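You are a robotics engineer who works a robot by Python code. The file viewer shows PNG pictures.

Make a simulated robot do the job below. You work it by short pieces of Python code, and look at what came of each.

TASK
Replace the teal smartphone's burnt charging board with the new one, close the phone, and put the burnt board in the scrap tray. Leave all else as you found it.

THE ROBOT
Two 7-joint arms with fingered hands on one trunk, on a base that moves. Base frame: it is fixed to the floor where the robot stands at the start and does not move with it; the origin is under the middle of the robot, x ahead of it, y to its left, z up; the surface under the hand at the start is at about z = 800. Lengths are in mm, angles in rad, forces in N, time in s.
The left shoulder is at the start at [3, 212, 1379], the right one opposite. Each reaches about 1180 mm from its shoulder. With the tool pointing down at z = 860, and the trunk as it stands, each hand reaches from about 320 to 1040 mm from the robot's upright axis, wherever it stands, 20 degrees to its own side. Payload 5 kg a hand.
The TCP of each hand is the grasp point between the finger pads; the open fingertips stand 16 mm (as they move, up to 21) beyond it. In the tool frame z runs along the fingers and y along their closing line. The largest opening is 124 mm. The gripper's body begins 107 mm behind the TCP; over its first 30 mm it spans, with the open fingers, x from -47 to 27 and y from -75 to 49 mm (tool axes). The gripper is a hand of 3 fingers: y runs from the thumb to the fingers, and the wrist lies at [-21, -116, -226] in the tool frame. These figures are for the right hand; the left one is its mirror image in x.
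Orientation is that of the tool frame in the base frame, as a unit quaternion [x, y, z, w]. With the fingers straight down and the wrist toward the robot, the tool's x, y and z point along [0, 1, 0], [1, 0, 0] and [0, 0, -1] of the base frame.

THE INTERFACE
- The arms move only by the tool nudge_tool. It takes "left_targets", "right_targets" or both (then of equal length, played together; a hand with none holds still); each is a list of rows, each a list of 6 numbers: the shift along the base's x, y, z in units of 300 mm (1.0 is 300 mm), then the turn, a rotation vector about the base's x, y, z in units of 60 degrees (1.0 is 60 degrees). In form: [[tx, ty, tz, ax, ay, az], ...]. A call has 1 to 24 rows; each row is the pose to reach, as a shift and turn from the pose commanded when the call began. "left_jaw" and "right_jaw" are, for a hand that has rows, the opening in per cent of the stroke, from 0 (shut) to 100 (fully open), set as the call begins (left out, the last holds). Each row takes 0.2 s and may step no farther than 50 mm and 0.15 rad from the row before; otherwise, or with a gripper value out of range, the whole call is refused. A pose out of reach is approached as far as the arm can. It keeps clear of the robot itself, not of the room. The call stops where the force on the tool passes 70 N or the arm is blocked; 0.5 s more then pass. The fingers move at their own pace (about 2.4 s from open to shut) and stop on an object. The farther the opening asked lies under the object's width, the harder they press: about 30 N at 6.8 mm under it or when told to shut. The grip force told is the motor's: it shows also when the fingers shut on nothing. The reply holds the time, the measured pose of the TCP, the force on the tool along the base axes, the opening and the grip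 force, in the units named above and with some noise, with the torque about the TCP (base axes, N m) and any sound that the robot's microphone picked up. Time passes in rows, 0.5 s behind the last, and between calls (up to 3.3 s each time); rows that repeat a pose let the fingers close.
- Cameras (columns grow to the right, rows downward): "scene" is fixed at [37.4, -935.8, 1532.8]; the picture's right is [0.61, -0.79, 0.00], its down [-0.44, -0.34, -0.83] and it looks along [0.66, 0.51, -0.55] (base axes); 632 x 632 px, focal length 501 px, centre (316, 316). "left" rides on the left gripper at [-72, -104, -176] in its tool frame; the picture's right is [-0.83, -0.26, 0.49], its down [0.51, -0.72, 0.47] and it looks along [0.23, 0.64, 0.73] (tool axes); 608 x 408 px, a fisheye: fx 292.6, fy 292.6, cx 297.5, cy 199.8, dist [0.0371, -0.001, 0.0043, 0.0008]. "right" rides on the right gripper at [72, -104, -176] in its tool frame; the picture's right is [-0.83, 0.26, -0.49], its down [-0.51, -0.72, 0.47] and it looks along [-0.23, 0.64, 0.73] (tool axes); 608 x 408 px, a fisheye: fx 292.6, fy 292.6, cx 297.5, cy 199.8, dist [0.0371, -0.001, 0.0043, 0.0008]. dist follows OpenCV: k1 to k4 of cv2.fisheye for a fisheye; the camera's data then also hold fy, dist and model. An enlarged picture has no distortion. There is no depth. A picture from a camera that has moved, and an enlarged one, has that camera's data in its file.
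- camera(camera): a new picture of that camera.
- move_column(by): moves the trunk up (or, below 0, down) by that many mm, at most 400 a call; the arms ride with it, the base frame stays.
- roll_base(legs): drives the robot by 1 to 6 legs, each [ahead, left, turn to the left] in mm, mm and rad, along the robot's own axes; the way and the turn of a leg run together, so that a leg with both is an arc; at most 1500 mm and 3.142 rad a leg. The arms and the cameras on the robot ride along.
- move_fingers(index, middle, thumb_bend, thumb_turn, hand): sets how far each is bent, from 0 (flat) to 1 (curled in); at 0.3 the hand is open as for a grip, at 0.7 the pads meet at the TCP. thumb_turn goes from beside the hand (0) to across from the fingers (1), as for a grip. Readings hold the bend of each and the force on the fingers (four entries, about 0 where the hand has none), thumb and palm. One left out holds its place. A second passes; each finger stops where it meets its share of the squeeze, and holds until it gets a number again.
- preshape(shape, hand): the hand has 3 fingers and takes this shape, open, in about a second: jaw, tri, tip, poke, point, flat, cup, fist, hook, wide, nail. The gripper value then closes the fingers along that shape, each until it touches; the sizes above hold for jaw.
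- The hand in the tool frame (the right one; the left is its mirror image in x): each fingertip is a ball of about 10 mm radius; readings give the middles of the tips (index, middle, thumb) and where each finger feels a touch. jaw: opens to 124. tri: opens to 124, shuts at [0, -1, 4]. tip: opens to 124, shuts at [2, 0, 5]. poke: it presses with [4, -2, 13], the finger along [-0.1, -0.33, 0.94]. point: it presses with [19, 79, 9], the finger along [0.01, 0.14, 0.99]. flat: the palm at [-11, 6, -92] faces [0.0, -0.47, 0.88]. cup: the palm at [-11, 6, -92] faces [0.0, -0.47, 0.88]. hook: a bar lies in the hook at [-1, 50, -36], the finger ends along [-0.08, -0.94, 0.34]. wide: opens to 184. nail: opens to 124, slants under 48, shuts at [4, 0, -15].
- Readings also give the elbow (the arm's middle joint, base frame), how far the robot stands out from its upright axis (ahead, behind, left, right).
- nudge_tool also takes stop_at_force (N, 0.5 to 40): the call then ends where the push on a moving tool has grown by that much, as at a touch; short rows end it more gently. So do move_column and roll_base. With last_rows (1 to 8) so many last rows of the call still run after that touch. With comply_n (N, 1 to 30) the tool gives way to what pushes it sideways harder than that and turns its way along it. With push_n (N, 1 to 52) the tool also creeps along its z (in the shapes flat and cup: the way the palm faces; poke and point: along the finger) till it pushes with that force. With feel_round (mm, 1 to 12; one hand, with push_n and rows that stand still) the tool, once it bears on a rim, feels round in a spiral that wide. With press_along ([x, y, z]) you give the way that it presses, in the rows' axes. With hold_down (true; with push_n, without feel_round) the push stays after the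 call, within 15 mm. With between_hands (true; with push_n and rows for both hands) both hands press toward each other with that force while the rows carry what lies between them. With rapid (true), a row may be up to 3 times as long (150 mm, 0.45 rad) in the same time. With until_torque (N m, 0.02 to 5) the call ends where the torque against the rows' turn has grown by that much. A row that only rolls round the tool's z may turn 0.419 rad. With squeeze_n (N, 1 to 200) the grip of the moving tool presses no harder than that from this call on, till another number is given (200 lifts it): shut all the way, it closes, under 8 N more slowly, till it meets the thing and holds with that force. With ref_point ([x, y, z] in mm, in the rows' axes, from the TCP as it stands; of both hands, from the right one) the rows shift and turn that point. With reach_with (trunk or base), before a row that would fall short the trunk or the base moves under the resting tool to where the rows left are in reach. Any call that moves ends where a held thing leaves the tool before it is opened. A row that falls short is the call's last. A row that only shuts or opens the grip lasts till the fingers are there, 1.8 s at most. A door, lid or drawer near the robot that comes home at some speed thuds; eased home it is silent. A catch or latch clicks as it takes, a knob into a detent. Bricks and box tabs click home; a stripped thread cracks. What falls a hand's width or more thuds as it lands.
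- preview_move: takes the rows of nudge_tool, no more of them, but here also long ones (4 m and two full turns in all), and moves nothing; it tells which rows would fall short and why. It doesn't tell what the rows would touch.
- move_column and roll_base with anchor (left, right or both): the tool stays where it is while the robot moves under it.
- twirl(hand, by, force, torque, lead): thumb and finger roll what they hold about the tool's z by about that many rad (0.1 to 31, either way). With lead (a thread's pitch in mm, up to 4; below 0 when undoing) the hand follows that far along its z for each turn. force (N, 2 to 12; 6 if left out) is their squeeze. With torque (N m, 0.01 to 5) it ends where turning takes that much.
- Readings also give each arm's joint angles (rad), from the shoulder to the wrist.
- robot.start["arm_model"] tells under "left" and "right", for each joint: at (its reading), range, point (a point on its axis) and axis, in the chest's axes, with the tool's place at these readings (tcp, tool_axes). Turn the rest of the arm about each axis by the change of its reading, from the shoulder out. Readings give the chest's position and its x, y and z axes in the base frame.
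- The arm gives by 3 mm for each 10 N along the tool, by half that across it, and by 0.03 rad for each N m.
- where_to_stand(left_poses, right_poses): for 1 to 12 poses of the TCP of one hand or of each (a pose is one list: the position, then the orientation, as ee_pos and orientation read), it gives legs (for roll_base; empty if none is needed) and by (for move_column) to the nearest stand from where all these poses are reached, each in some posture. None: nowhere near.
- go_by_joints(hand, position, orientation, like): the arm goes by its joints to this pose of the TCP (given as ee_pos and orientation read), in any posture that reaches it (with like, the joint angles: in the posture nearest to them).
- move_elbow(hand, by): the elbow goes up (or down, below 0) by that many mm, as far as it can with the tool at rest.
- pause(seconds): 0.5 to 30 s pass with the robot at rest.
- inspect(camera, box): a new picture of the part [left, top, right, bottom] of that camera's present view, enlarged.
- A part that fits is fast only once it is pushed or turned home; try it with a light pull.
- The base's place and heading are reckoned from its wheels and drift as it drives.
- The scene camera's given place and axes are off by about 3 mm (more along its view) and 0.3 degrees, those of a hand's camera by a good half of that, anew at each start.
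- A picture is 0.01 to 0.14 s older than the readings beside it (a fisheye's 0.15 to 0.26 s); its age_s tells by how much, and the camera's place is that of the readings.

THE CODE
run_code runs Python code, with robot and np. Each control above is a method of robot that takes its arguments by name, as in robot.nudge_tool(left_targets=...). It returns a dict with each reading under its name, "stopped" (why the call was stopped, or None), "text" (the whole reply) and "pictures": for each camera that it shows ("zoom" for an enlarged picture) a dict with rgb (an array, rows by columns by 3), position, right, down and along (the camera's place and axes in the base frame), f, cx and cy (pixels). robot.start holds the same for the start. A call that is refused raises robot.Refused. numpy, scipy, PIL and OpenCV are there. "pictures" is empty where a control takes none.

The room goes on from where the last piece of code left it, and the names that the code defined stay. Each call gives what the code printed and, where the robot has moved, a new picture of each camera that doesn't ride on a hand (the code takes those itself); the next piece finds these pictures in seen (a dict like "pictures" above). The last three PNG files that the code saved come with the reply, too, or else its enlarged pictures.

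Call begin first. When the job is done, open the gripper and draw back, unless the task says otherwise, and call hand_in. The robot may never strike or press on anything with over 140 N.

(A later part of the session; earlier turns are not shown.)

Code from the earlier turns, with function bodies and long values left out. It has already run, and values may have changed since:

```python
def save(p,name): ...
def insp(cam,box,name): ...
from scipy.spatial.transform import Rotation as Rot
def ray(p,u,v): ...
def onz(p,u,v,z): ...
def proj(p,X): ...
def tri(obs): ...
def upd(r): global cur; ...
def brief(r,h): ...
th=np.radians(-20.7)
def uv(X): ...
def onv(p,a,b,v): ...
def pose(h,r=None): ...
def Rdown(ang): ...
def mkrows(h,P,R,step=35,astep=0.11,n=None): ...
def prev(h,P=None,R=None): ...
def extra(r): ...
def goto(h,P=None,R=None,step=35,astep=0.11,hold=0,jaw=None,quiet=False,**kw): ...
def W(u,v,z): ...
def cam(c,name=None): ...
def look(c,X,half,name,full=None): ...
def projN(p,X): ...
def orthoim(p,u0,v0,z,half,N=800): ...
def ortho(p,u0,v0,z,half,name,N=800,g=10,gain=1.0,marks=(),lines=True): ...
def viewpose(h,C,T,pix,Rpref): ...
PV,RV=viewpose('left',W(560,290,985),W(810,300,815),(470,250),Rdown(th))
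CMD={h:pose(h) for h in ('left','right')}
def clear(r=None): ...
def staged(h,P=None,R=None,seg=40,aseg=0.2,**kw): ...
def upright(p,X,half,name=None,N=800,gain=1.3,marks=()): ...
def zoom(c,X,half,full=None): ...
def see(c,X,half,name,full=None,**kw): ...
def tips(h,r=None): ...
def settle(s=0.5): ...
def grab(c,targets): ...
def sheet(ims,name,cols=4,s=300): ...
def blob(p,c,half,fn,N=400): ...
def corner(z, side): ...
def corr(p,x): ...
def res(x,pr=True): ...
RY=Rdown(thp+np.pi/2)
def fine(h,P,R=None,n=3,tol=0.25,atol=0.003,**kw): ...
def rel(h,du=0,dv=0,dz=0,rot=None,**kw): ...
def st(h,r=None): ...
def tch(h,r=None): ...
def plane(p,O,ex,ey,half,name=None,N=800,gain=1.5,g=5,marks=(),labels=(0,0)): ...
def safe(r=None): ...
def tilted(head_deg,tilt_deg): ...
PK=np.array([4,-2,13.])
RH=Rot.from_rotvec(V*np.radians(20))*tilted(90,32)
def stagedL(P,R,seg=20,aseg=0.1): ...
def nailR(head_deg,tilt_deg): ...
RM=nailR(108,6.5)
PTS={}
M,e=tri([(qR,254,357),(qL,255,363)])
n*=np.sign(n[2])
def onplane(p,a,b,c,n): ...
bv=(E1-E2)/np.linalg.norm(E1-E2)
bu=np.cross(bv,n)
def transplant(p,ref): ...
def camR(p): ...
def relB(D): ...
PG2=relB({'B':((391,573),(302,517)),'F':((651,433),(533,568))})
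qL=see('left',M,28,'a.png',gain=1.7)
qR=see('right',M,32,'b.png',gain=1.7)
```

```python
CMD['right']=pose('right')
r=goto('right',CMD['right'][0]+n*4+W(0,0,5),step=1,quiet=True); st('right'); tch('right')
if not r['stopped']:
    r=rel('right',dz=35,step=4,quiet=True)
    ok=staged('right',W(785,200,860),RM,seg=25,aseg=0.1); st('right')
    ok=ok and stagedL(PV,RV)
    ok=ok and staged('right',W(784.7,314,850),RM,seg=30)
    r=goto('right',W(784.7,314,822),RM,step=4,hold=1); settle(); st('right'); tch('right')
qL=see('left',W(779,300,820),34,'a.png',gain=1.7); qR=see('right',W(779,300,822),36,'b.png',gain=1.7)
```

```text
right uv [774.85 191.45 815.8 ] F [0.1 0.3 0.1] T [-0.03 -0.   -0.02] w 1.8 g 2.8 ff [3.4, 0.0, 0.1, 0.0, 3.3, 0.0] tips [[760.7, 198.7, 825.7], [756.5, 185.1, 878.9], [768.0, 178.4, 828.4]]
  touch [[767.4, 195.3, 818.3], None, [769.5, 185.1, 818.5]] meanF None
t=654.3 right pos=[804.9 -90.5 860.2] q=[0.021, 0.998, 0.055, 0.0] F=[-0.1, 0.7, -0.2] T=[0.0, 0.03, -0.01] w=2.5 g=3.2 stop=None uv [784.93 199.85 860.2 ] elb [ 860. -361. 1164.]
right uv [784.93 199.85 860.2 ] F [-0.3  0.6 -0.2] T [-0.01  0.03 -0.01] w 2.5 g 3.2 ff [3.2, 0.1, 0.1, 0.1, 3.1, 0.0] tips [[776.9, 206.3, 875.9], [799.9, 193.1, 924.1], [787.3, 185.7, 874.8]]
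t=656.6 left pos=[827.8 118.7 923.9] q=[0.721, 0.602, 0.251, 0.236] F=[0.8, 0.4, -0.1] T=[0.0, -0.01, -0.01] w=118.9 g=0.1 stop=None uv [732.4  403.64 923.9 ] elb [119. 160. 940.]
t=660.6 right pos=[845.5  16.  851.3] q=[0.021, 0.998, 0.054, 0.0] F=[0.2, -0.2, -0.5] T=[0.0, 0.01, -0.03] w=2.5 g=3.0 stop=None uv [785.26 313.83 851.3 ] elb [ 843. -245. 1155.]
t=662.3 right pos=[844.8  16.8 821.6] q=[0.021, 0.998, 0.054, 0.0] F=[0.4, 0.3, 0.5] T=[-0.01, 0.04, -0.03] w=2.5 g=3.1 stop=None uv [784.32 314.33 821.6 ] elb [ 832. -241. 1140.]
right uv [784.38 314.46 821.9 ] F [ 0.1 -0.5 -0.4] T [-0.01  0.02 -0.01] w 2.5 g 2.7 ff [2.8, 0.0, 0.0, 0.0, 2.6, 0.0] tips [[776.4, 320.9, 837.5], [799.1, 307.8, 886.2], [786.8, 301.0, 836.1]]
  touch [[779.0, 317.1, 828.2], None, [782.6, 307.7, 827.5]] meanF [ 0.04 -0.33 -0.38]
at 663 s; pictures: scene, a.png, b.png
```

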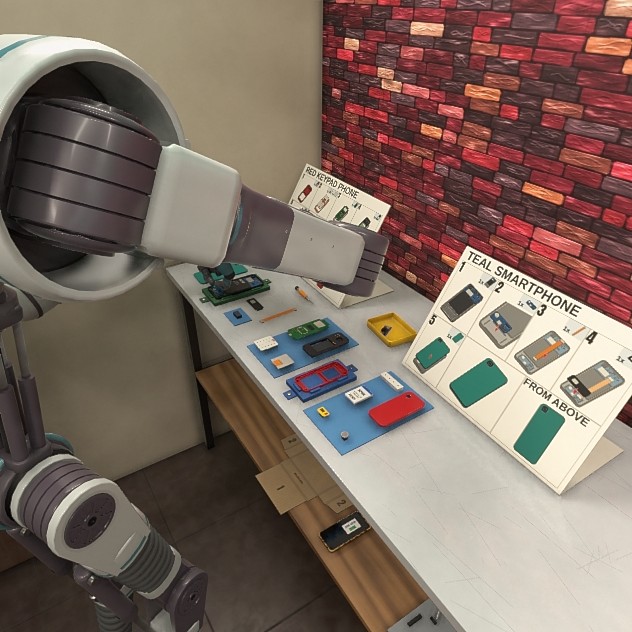

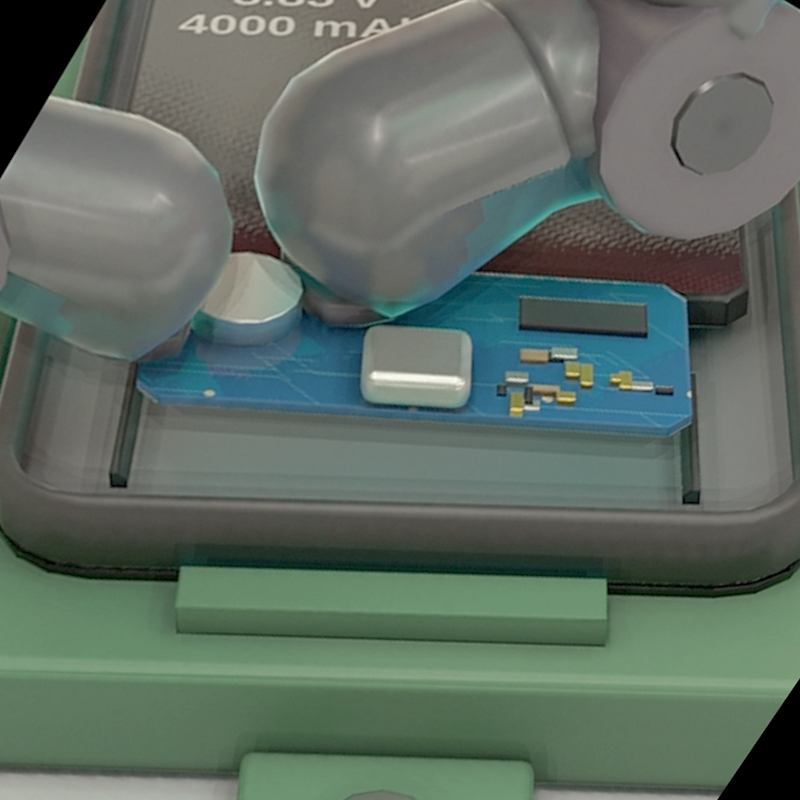

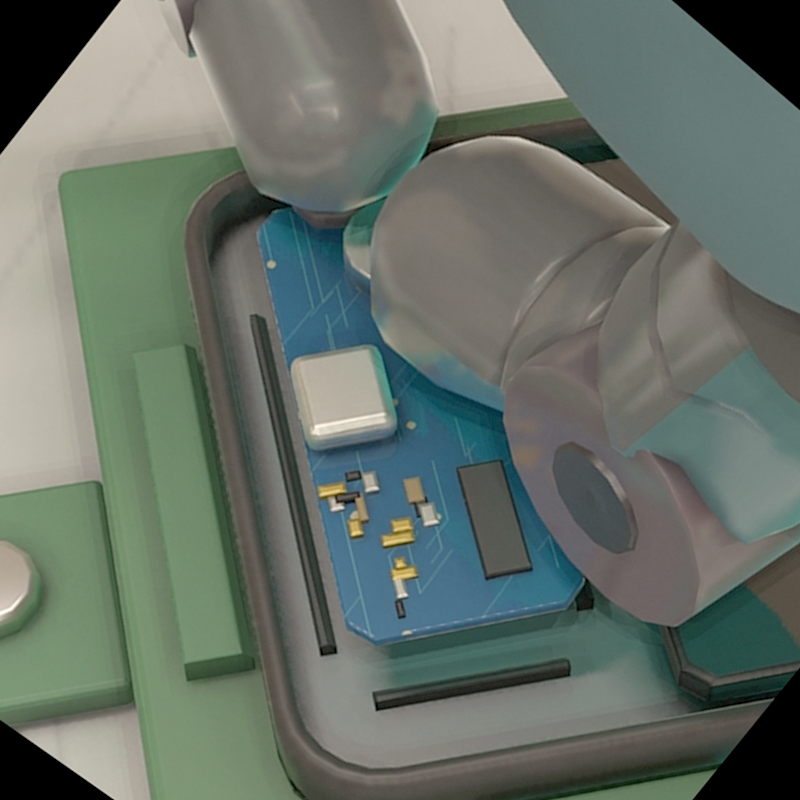

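```python
def T2(a,b):
    X,e=tri([(qL,*a),(qR,*b)]); print('   ',uv(X),round(e[0],2)); return X
def kabsch(A,B):
    A=np.array(A);B=np.array(B); ca,cb=A.mean(0),B.mean(0); Rr,_=Rot.align_vectors(B-cb,A-ca); return Rr,cb-Rr.apply(ca)
B_=T2((209,393),(271,264)); G_=T2((689,394),(407,632))
S1=T2((520,326),(458,466)); S2=T2((520,297),(502,460)); S3=T2((648,333),(486,577)); S4=T2((647,304),(531,569))
RibN=T2((691,492),(375,696))
zr=uv(RibN)[2]
print('right rib far',uv(onz(qR,569,664,zr)),'near rib',uv(onz(qR,256,316,zr)),uv(onz(qR,327,646,zr)),'left rib near',uv(onz(qL,119,474,zr)))
```

```text
[769.97 314.86 826.51] 0.42
    [774.89 275.27 824.15] 0.71
    [782.18 289.73 825.52] 0.4
    [786.1  289.73 825.61] 0.55
    [782.29 278.72 824.95] 0.64
    [786.17 278.73 825.14] 0.72
    [772.04 274.63 815.99] 0.8
right rib far [788.55 273.67 815.99] near rib [768.32 317.27 815.99] [768.53 279.47 815.99] left rib near [772.62 323.43 815.99]
at 663 s; pictures: none, as the robot has not moved
```

```python
def about(h,C,rv,shift,**kw):
    # turn about the world point C (as measured) and shift
    Pm,Rm=pose(h); dR=Rot.from_rotvec(rv); Pn=C+dR.apply(Pm-C)+shift
    return goto(h,CMD[h][0]+(Pn-Pm),dR*CMD[h][1],**kw)
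r=about('right',W(779.7,298,825.3),W(-np.radians(3.0),0,-0.012),W(0.3,0.9,-5.5),step=1,astep=0.012,hold=1,quiet=True); settle(); st('right')
qL=see('left',W(779,300,818),34,'a.png',gain=1.7); qR=see('right',W(779,300,818),36,'b.png',gain=1.7)
```

```text
right uv [785.32 315.67 815.  ] F [-0.   0.9  1. ] T [ 0.    0.   -0.01] w 2.5 g 3.4 ff [2.7, 0.0, 0.1, 0.0, 2.7, 0.0] tips [[777.5, 323.0, 830.3], [800.1, 312.0, 879.5], [787.5, 302.9, 829.9]]
at 665 s; pictures: scene, a.png, b.png
```

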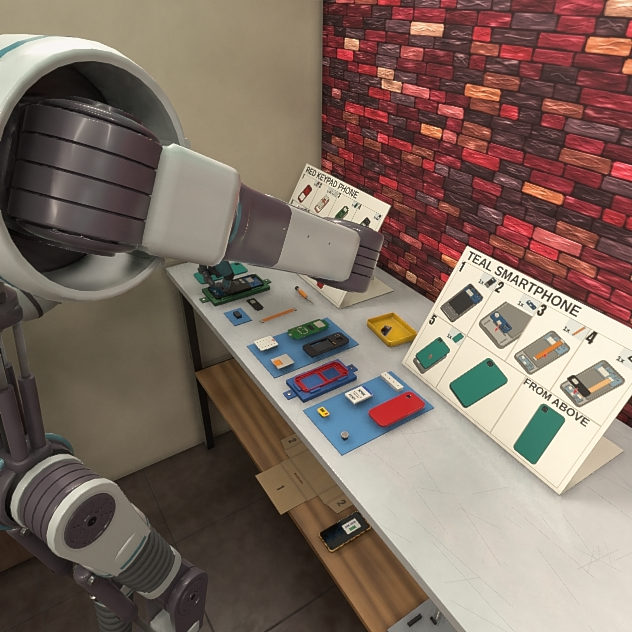

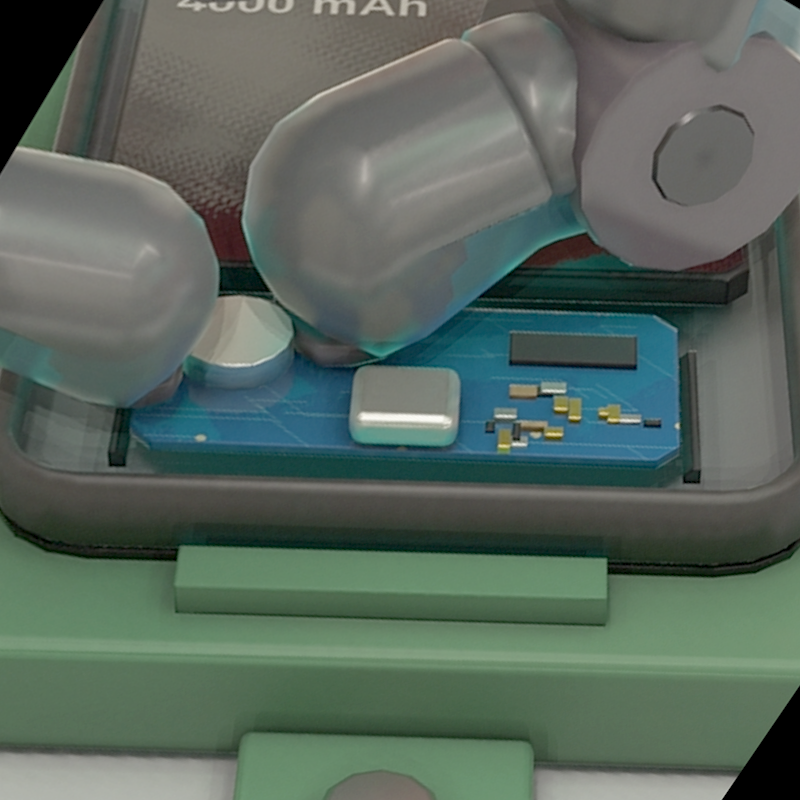

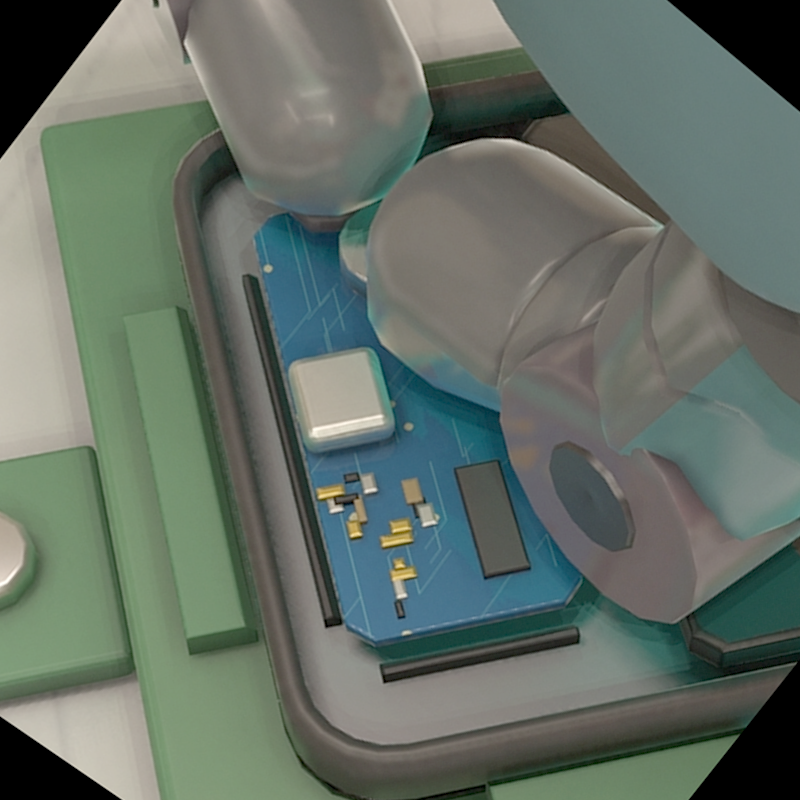

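```python
B_=T2((200,437),(268,268)); G_=T2((677,426),(407,633)); RibN=T2((692,472),(384,669))
zr=uv(RibN)[2]
a1,a2=uv(onz(qR,248,277,zr)),uv(onz(qR,332,619,zr)); print(a1,a2)
yawp=(a2[0]-a1[0])/(a1[1]-a2[1]); b,g=uv(B_),uv(G_); yawb=(g[0]-b[0]-4.06)/39.7
pc=uv(RibN)+[8.12-24.3*yawp,24.3+8*yawp,0]
bc=(b+g)/2+[7.33+3*yawb,2.95,0]
print('yaw phone,board',yawp,yawb,'pocket',pc,'board',bc,'tilt',np.degrees((b[2]-g[2])/39.7))
```

```text
[770.09 315.95 820.14] 0.16
    [774.38 276.29 819.43] 0.46
    [772.09 274.93 816.44] 0.43
[768.35 318.01 816.44] [768.6  280.15 816.44]
yaw phone,board 0.006763452279274721 0.005808735405666465 pocket [780.04 299.29 816.44] board [779.58 299.07 819.78] tilt 1.0223728426641967
at 665 s; pictures: none, as the robot has not moved
```

```python
r=rel('right',du=0.3,dv=0.0,dz=-6,step=0.5,stop_at_force=1.5,quiet=True); st('right'); tch('right')
r=goto('right',hold=4,push_n=1.5,press_along=[0,0,-1],quiet=True); st('right'); tch('right')
qL=see('left',W(779,300,818),34,'a.png',gain=1.7); qR=see('right',W(779,300,818),36,'b.png',gain=1.7)
```

```text
>> stopped in row 10 (right hand): the force on the tool changed by as much as was asked; the commanded pose now lies on the row's line, as far along as the tool got
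right uv [785.59 315.24 814.9 ] F [-0.  -0.5  0.2] T [-0.01 -0.01 -0.02] w 2.6 g 2.7 ff [2.7, 0.1, 0.0, 0.0, 2.7, 0.0] tips [[777.7, 322.6, 830.2], [800.3, 311.6, 879.4], [787.8, 302.5, 829.8]]
  touch [[780.9, 318.8, 821.0], None, [783.6, 309.7, 821.1]] meanF None
right uv [785.34 315.89 813.2 ] F [ 0.9 -1.2  0. ] T [ 0.01  0.   -0.01] w 2.6 g 3.3 ff [2.8, 0.0, 0.0, 0.0, 2.7, 0.0] tips [[777.5, 323.3, 828.5], [800.2, 312.4, 877.7], [787.5, 303.2, 828.1]]
  touch [[779.9, 318.3, 819.9], None, [783.4, 309.1, 819.5]] meanF [ 0.13  0.02 -0.07]
at 669 s; pictures: scene, a.png, b.png
```

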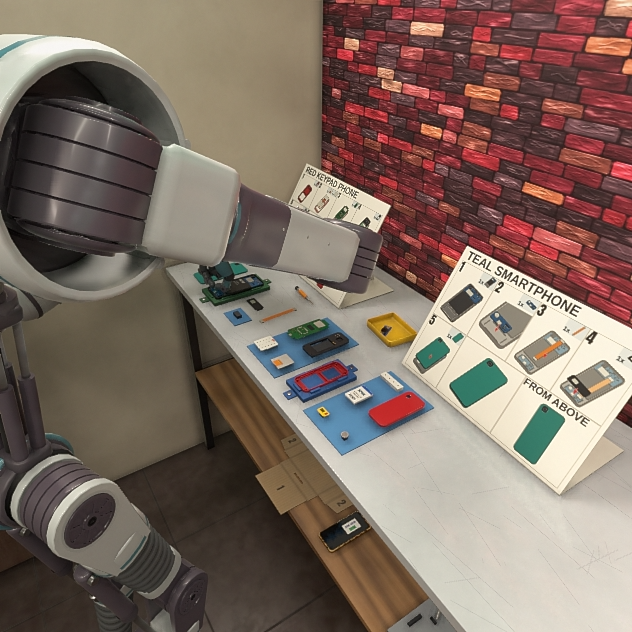

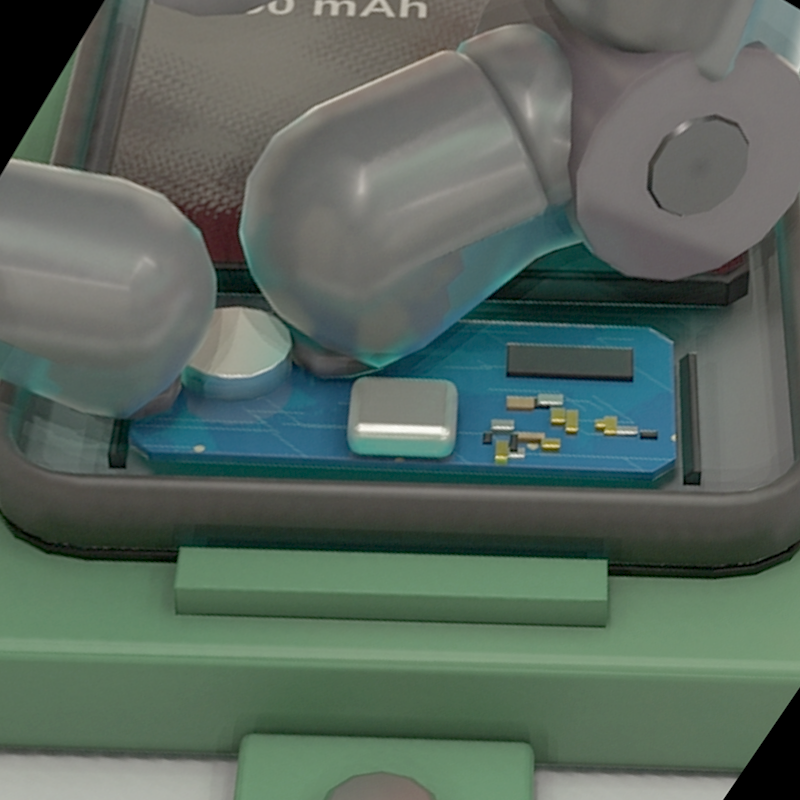

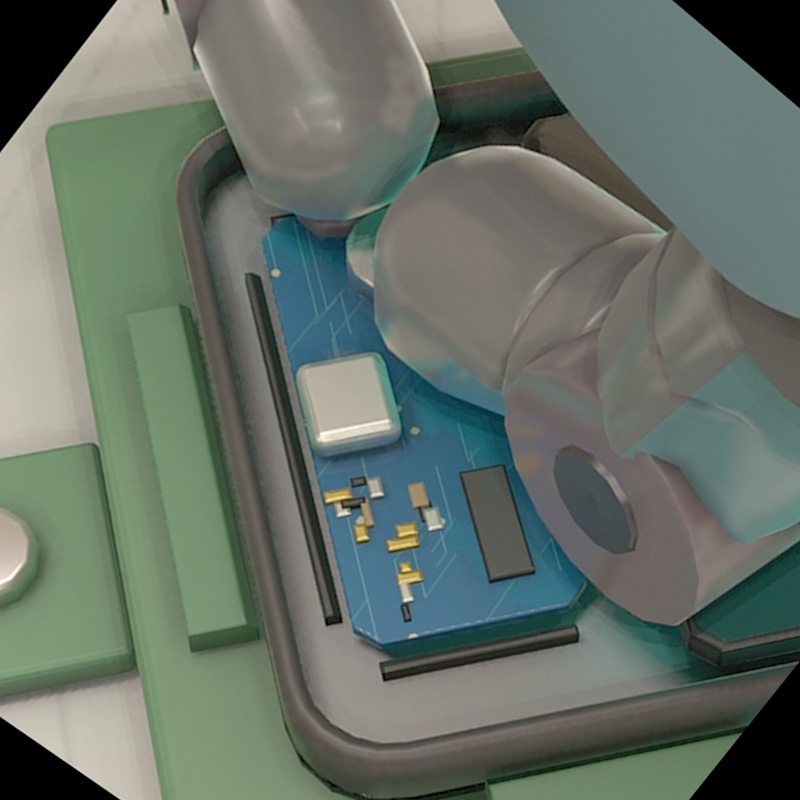

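```python
r=goto('right',hold=7,push_n=2.5,press_along=[0,0,-1],quiet=True); st('right'); tch('right')
qL=see('left',W(779,300,818),34,'a.png',gain=1.7); qR=see('right',W(779,300,818),36,'b.png',gain=1.7)
```

```text
right uv [785.21 315.95 812.7 ] F [ 0.2 -0.5  2.2] T [0.03 0.03 0.02] w 2.5 g 3.2 ff [5.7, 0.0, 0.0, 0.0, 3.2, 0.0] tips [[777.4, 323.3, 828.0], [800.0, 312.2, 877.2], [787.4, 303.2, 827.6]]
  touch [[778.5, 323.8, 818.3], None, [783.0, 310.3, 818.4]] meanF [ 0.25 -0.21  2.46]
at 671 s; pictures: scene, a.png, b.png
```

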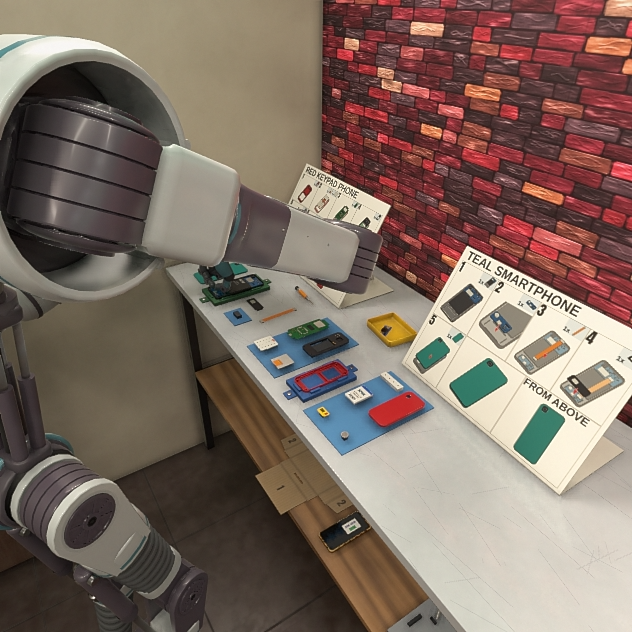

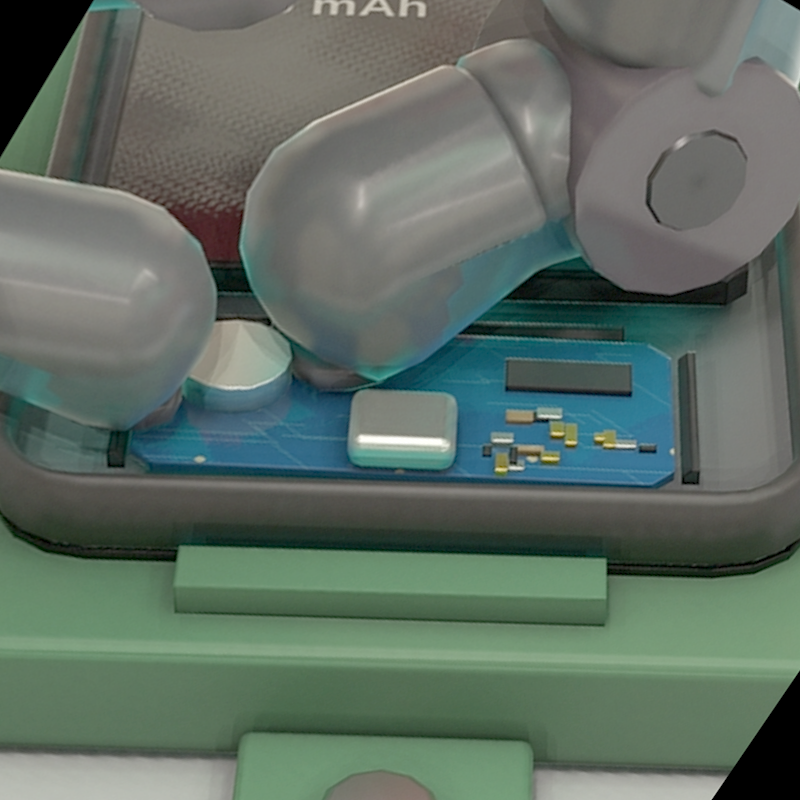

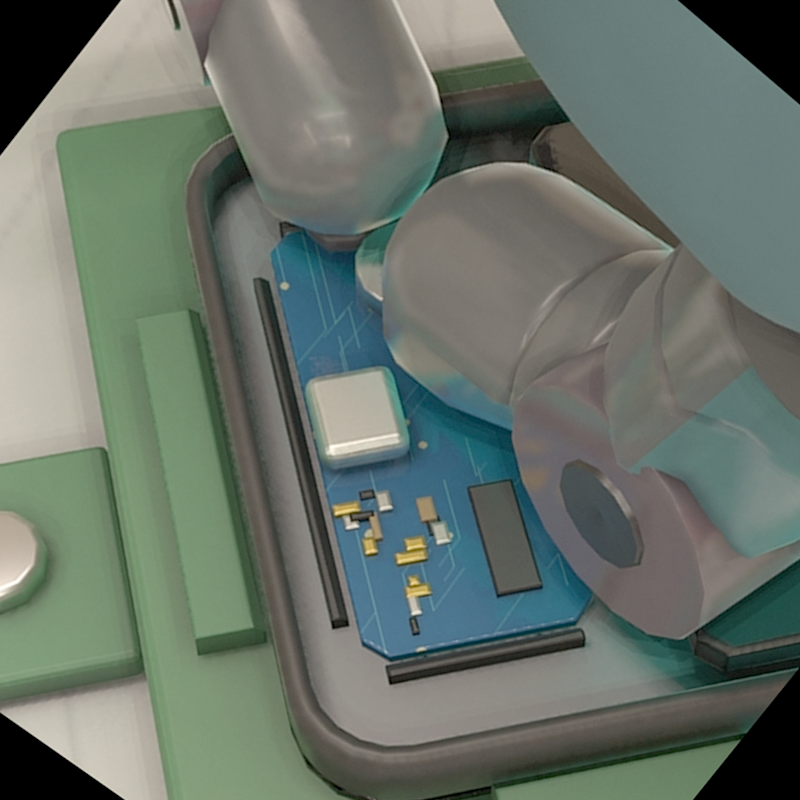

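```python
r=goto('right',jaw=5.5,hold=4,quiet=True); st('right'); CMD['right']=pose('right')
r=rel('right',dz=25,step=3,quiet=True)
qL=see('left',W(779,300,818),34,'a.png',gain=1.7)
ok=staged('right',W(850,280,870),RY,seg=30)
ok=ok and staged('right',W(900,245,865),Rdown(th+np.radians(10)),seg=30,aseg=0.2)
settle(); p=cam('right')
TOP1b=zoom('right',W(778,298,816),42,p); ortho(TOP1b,778,299,816,40,'b.png',gain=1.6,g=5,lines=False,N=1000)
TOP1=zoom('right',W(835,298,818),85,p); ortho(TOP1,836,299,817,85,'c.png',gain=1.5,N=1000,lines=False); print(uv(p['position']))
```

```text
right uv [786.02 315.51 813.1 ] F [ 0.9 -1.6  2.1] T [ 0.05 -0.01  0.03] w 6.4 g 0.1 ff [2.3, 0.1, 0.0, 0.0, 0.0, 0.0] tips [[777.4, 325.2, 828.2], [800.8, 311.9, 877.6], [788.9, 300.3, 828.0]]
t=677.5 right pos=[893.1 -37.9 869.4] q=[0.179, 0.984, 0.002, 0.001] F=[-0.5, 0.3, -0.6] T=[0.01, -0.01, 0.04] w=6.3 g=0.0 stop=None uv [848.84 280.24 869.4 ] elb [ 857. -274. 1174.]
t=684.9 right pos=[927.3 -90.  862.8] q=[0.77, 0.639, 0.001, 0.002] F=[-1.1, 0.0, -0.5] T=[-0.03, -0.03, -0.03] w=6.3 g=0.1 stop=None uv [899.25 243.59 862.8 ] elb [ 806. -240. 1100.]
[ 782.87  296.68 1039.5 ]
at 685 s; pictures: scene, a.png, b.png, c.png
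```

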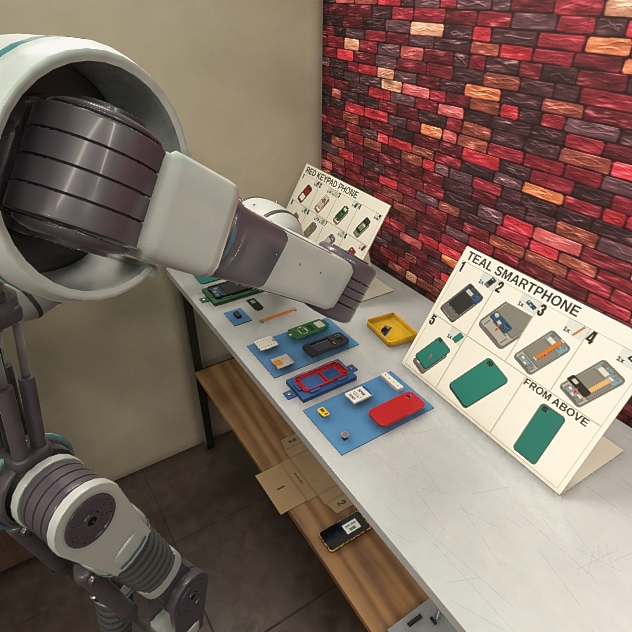

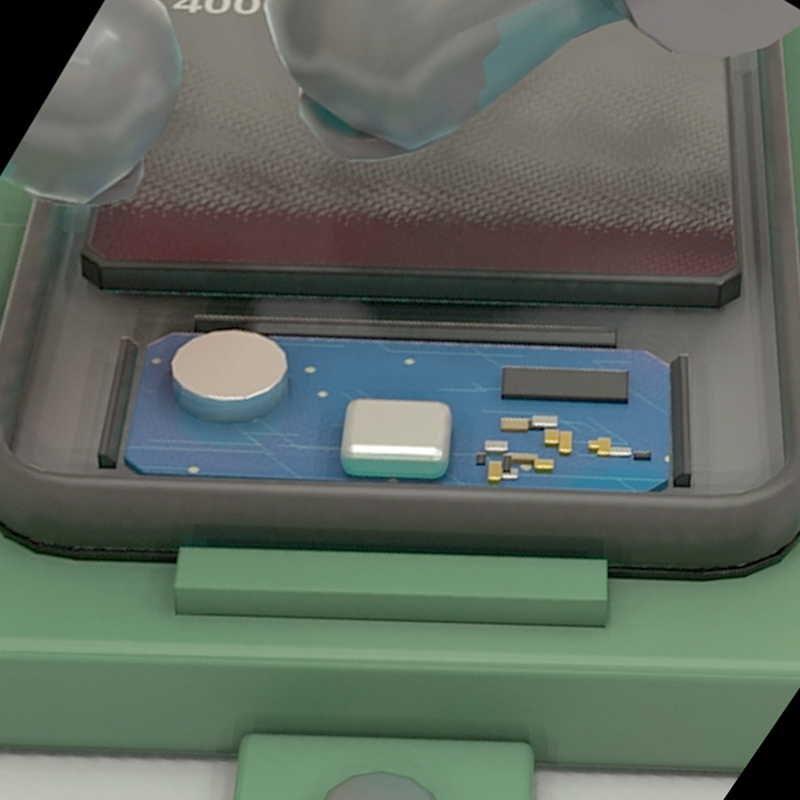

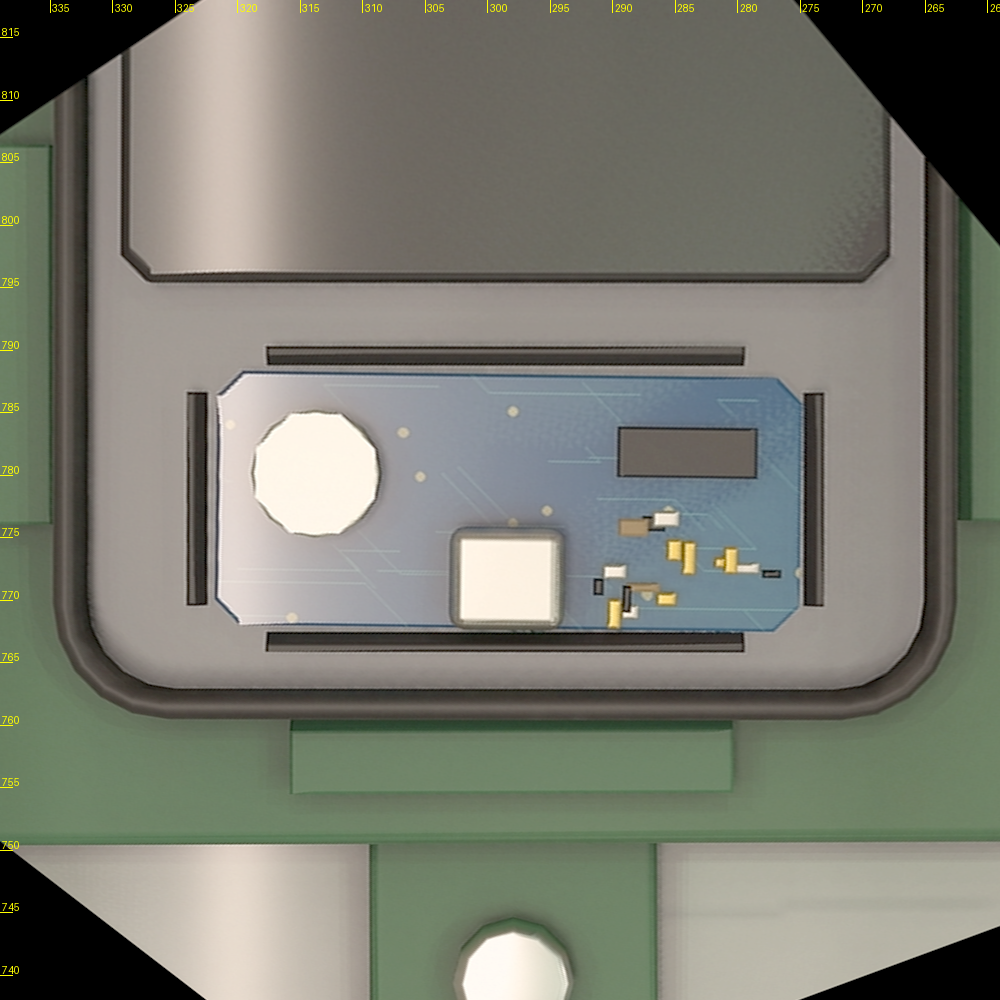

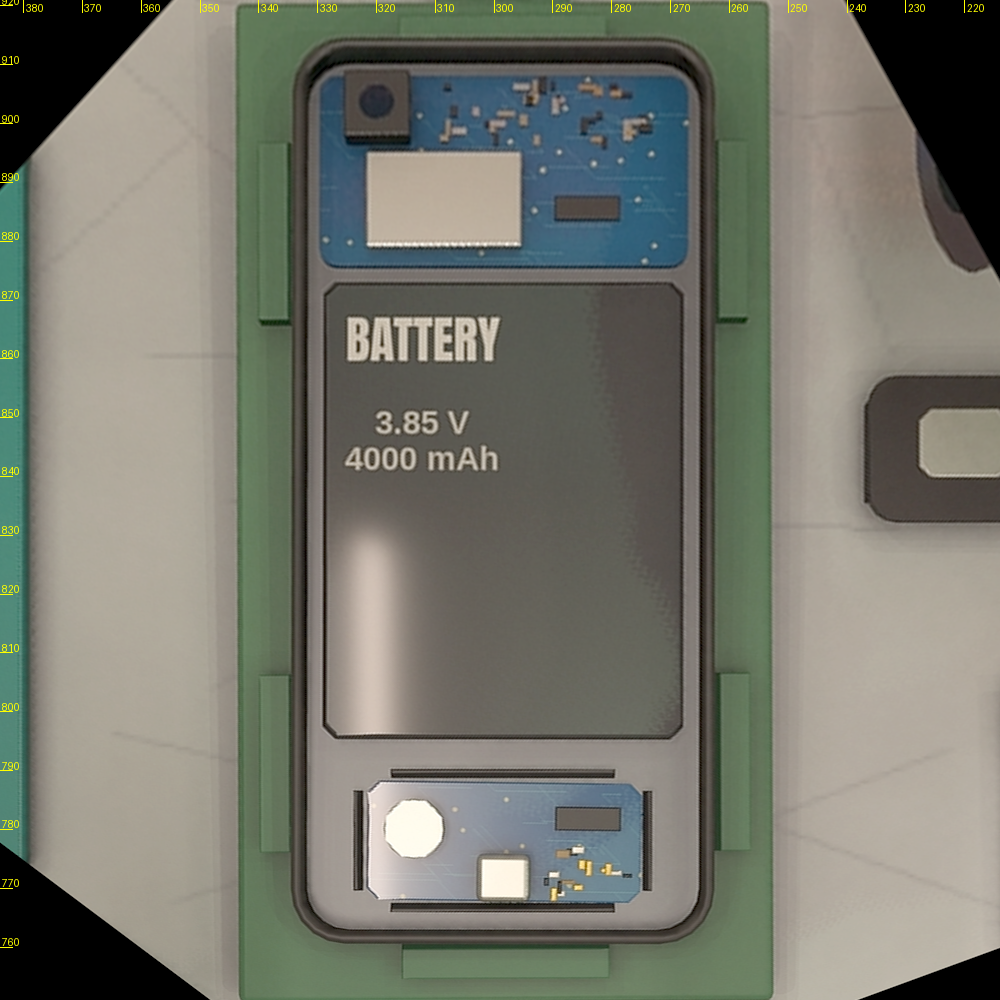

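```python
import inspect
for n in ['FLEX_SEAT','SPK_SEAT','SPK_TABLE','COVER_POP','COVER_UP','COVER_TABLE','PK','PKL','PH','PHL']:
    v_=globals()[n]
    try:
        if isinstance(v_,tuple): print(n,uv(v_[0]),[np.round(uv(v_[1].apply(e_)*100)/100,3) for e_ in np.eye(3)])
        else: print(n,v_, uv(v_))
    except Exception as e: print(n,v_,e)
for n in ['RY','RU','RN','RNT','RYT','RM','RH','RHL','RV','RR','RR2','RR3','RNF','RNB']:
    R_=globals()[n]; print(n,[np.round(uv(R_.apply(e_)*100)/100,3) for e_ in np.eye(3)])
for n in ['PV','PR','PR2','PR3']: print(n,uv(globals()[n]))
pl=cam('left','L.png'); pr=cam('right','R.png'); ps=cam('scene','S.png')
```

```text
FLEX_SEAT [787.06 283.61 813.3 ] [array([ 1., -0.,  0.]), array([-0.  , -1.  ,  0.07]), array([ 0.  , -0.07, -1.  ])]
SPK_SEAT [780.7 302.7 812.8] [array([ 0.,  1., -0.]), array([ 1., -0.,  0.]), array([ 0., -0., -1.])]
SPK_TABLE [849.22 208.22 797.3 ] [array([0.  , 1.  , 0.01]), array([ 1., -0., -0.]), array([-0.  ,  0.01, -1.  ])]
COVER_POP [833.46 298.58 829.3 ] [array([-1.  ,  0.01, -0.  ]), array([0.01, 1.  , 0.  ]), array([ 0.,  0., -1.])]
COVER_UP [834.7  299.27 834.4 ] [array([-1.  ,  0.01, -0.  ]), array([0.01, 1.  , 0.  ]), array([ 0.,  0., -1.])]
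COVER_TABLE [838.24 423.43 817.2 ] [array([-1.  ,  0.01, -0.  ]), array([0.01, 1.  , 0.01]), array([ 0.  ,  0.01, -1.  ])]
PK [ 4. -2. 13.] [ 4.45 -0.46 13.  ]
PKL [-4. -2. 13.] [-3.03 -3.28 13.  ]
PH [909.53 -19.99 827.99] [857.88 302.8  827.99]
PHL [857.01  17.57 828.6 ] [795.47 319.37 828.6 ]
RY [array([-1.,  0.,  0.]), array([0., 1., 0.]), array([ 0.,  0., -1.])]
RU [array([0., 1., 0.]), array([ 1., -0.,  0.]), array([ 0.,  0., -1.])]
RN [array([ 1., -0.,  0.]), array([-0., -1.,  0.]), array([ 0.,  0., -1.])]
RNT [array([ 1., -0.,  0.]), array([-0.  , -1.  ,  0.07]), array([-0.  , -0.07, -1.  ])]
RYT [array([-1.,  0.,  0.]), array([0.  , 1.  , 0.09]), array([-0.  ,  0.09, -1.  ])]
RM [array([-0.95, -0.31,  0.  ]), array([-0.3 ,  0.94,  0.11]), array([-0.04,  0.11, -0.99])]
RH [array([-0.94,  0.  ,  0.34]), array([0.18, 0.85, 0.5 ]), array([-0.29,  0.53, -0.8 ])]
RHL [array([-0.09,  1.  ,  0.  ]), array([0.74, 0.06, 0.67]), array([ 0.67,  0.06, -0.74])]
RV [array([-0.21,  0.97,  0.08]), array([0.76, 0.11, 0.64]), array([ 0.62,  0.19, -0.76])]
RR [array([-0.98,  0.21,  0.02]), array([0.14, 0.61, 0.78]), array([ 0.15,  0.76, -0.63])]
RR2 [array([-0.97,  0.26, -0.03]), array([0.15, 0.65, 0.75]), array([ 0.21,  0.72, -0.66])]
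RR3 [array([-0.11,  0.93,  0.34]), array([ 0.7 , -0.17,  0.69]), array([ 0.7 ,  0.32, -0.64])]
RNF [array([ 0.99, -0.  , -0.1 ]), array([ 0.01, -1.  ,  0.07]), array([-0.1 , -0.07, -0.99])]
RNB [array([0.99, 0.1 , 0.  ]), array([ 0.1 , -0.99,  0.05]), array([ 0.01, -0.05, -1.  ])]
PV [732.39 405.78 922.94]
PR [889.5  233.18 878.56]
PR2 [962.46 114.91 887.77]
PR3 [819.72 136.13 859.96]
at 685 s; pictures: L.png, R.png, S.png
```

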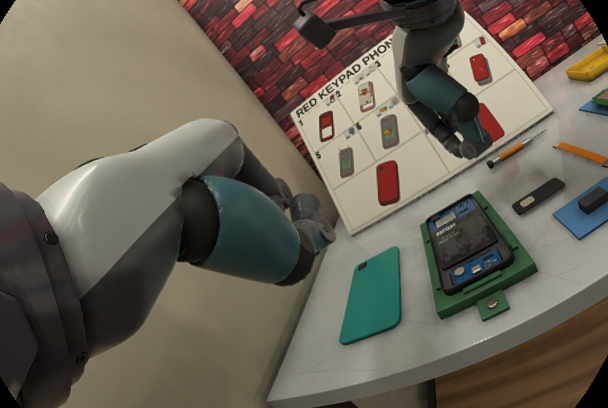

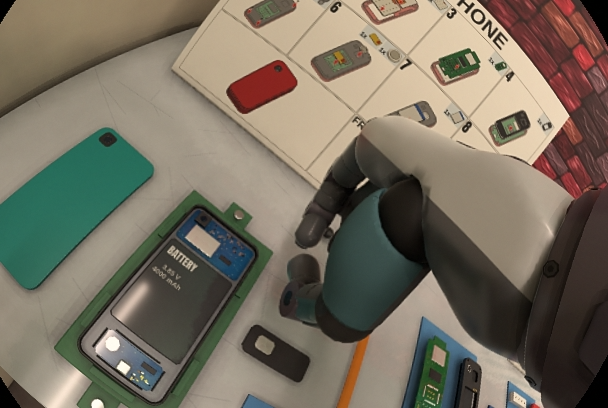

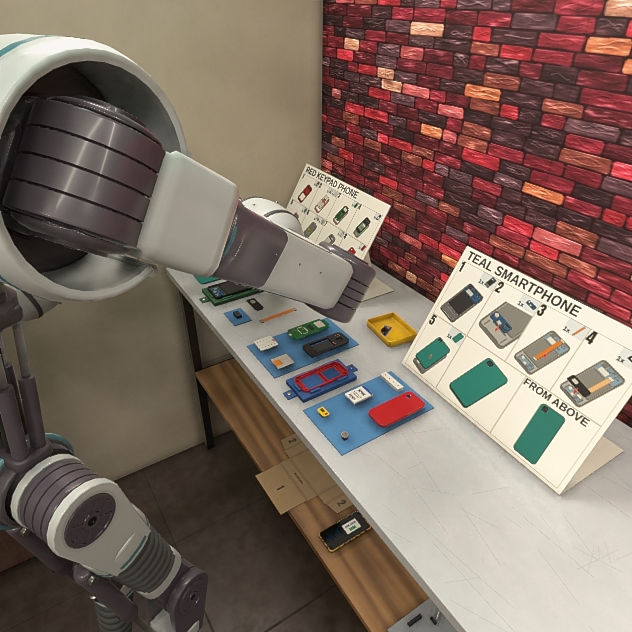

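```python
pr=cam('right')
zA=zoom('right',W(790,298,817),45,pr); ortho(zA,790,298,816.5,45,'a.png',gain=1.3,lines=False)
zB=zoom('right',W(885,298,817),45,pr); ortho(zB,885,298,816.5,45,'b.png',gain=1.3,lines=False)
pl=cam('left'); q=see('left',W(880,125,802),70,'c.png',pl)
```

```text
at 685 s; pictures: a.png, b.png, c.png
```

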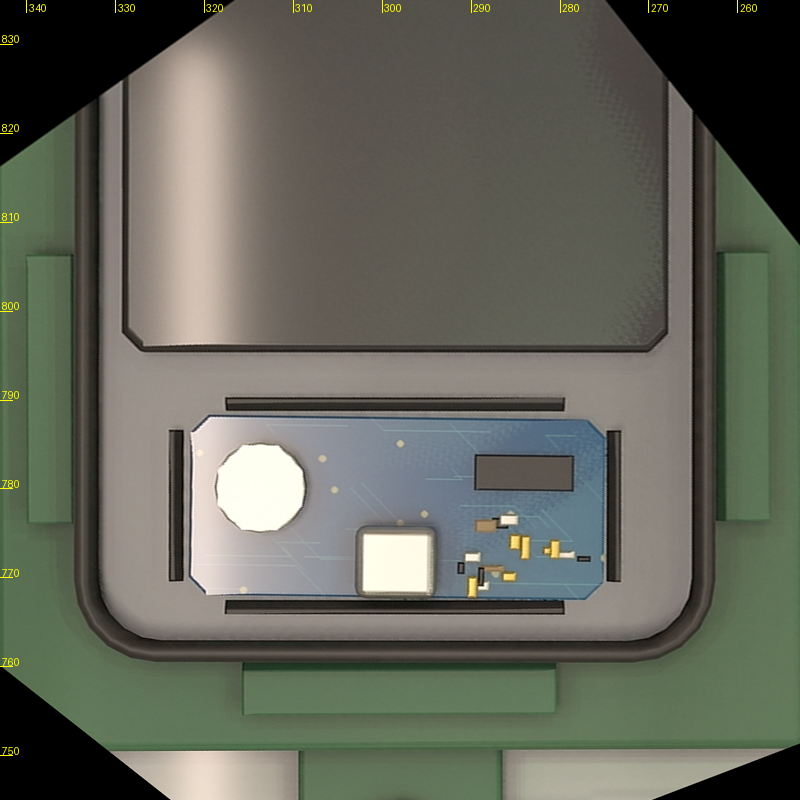

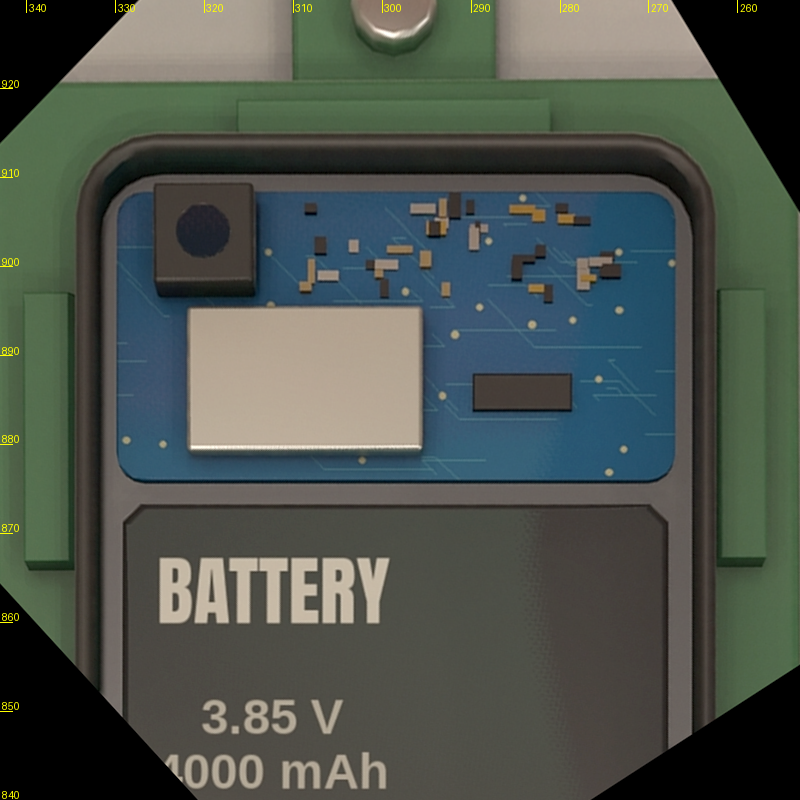

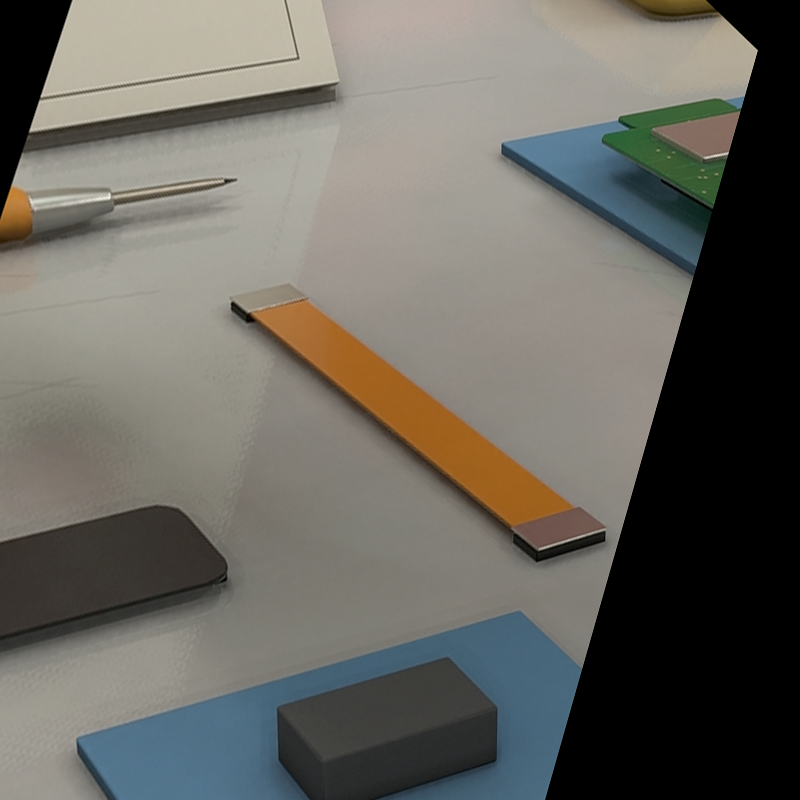

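```python
CMD['right']=pose('right')
rel('right',0,0,25,quiet=True)
r=upd(robot.preshape(shape='poke',hand='right')); extra(r)
P=W(780,313.7,835)-RH.apply(PK)
prev('right',P,RH)
staged('right',P,RH)
fine('right',P,RH)
st('right'); print(uv(RH.apply([-0.1,-0.33,0.94])))
pl=cam('left'); q=see('left',W(780,300,825),45,'a.png',pl)
pr=cam('right','R.png'); q=see('right',W(780,300,820),45,'b.png',pr)
```

```text
every row is in reach
right fingertips at the last pose, as now bent (base frame): [[844.0, 18.0, 844.0], [860.0, -29.0, 882.0], [834.0, -10.0, 885.0]]
t=696.1 right pos=[845.3  11.7 844. ] q=[0.218, 0.923, 0.295, -0.113] F=[0.3, 0.0, -0.6] T=[-0.04, 0.0, 0.02] w=0.0 g=0.0 stop=None uv [786.6  309.74 844.  ] elb [ 853. -307. 1151.]
fine right [787.39 308.76 845.6 ] err [ 0.49 -0.26 -0.61] rot [-6.93  1.77 -0.11] F [ 0.01 -0.32 -0.5 ] 
right uv [787.39 308.76 845.6 ] F [ 0.  -0.3 -0.5] T [ 0.02 -0.02 -0.01] w 0.0 g 0.1 ff [0.1, 0.1, 0.0, 0.0, 0.0, 0.0] tips [[782.6, 311.2, 845.3], [815.0, 275.0, 883.3], [793.2, 279.2, 886.0]]
[-0.24  0.22 -0.95]
at 698 s; pictures: scene, a.png, R.png, b.png
```

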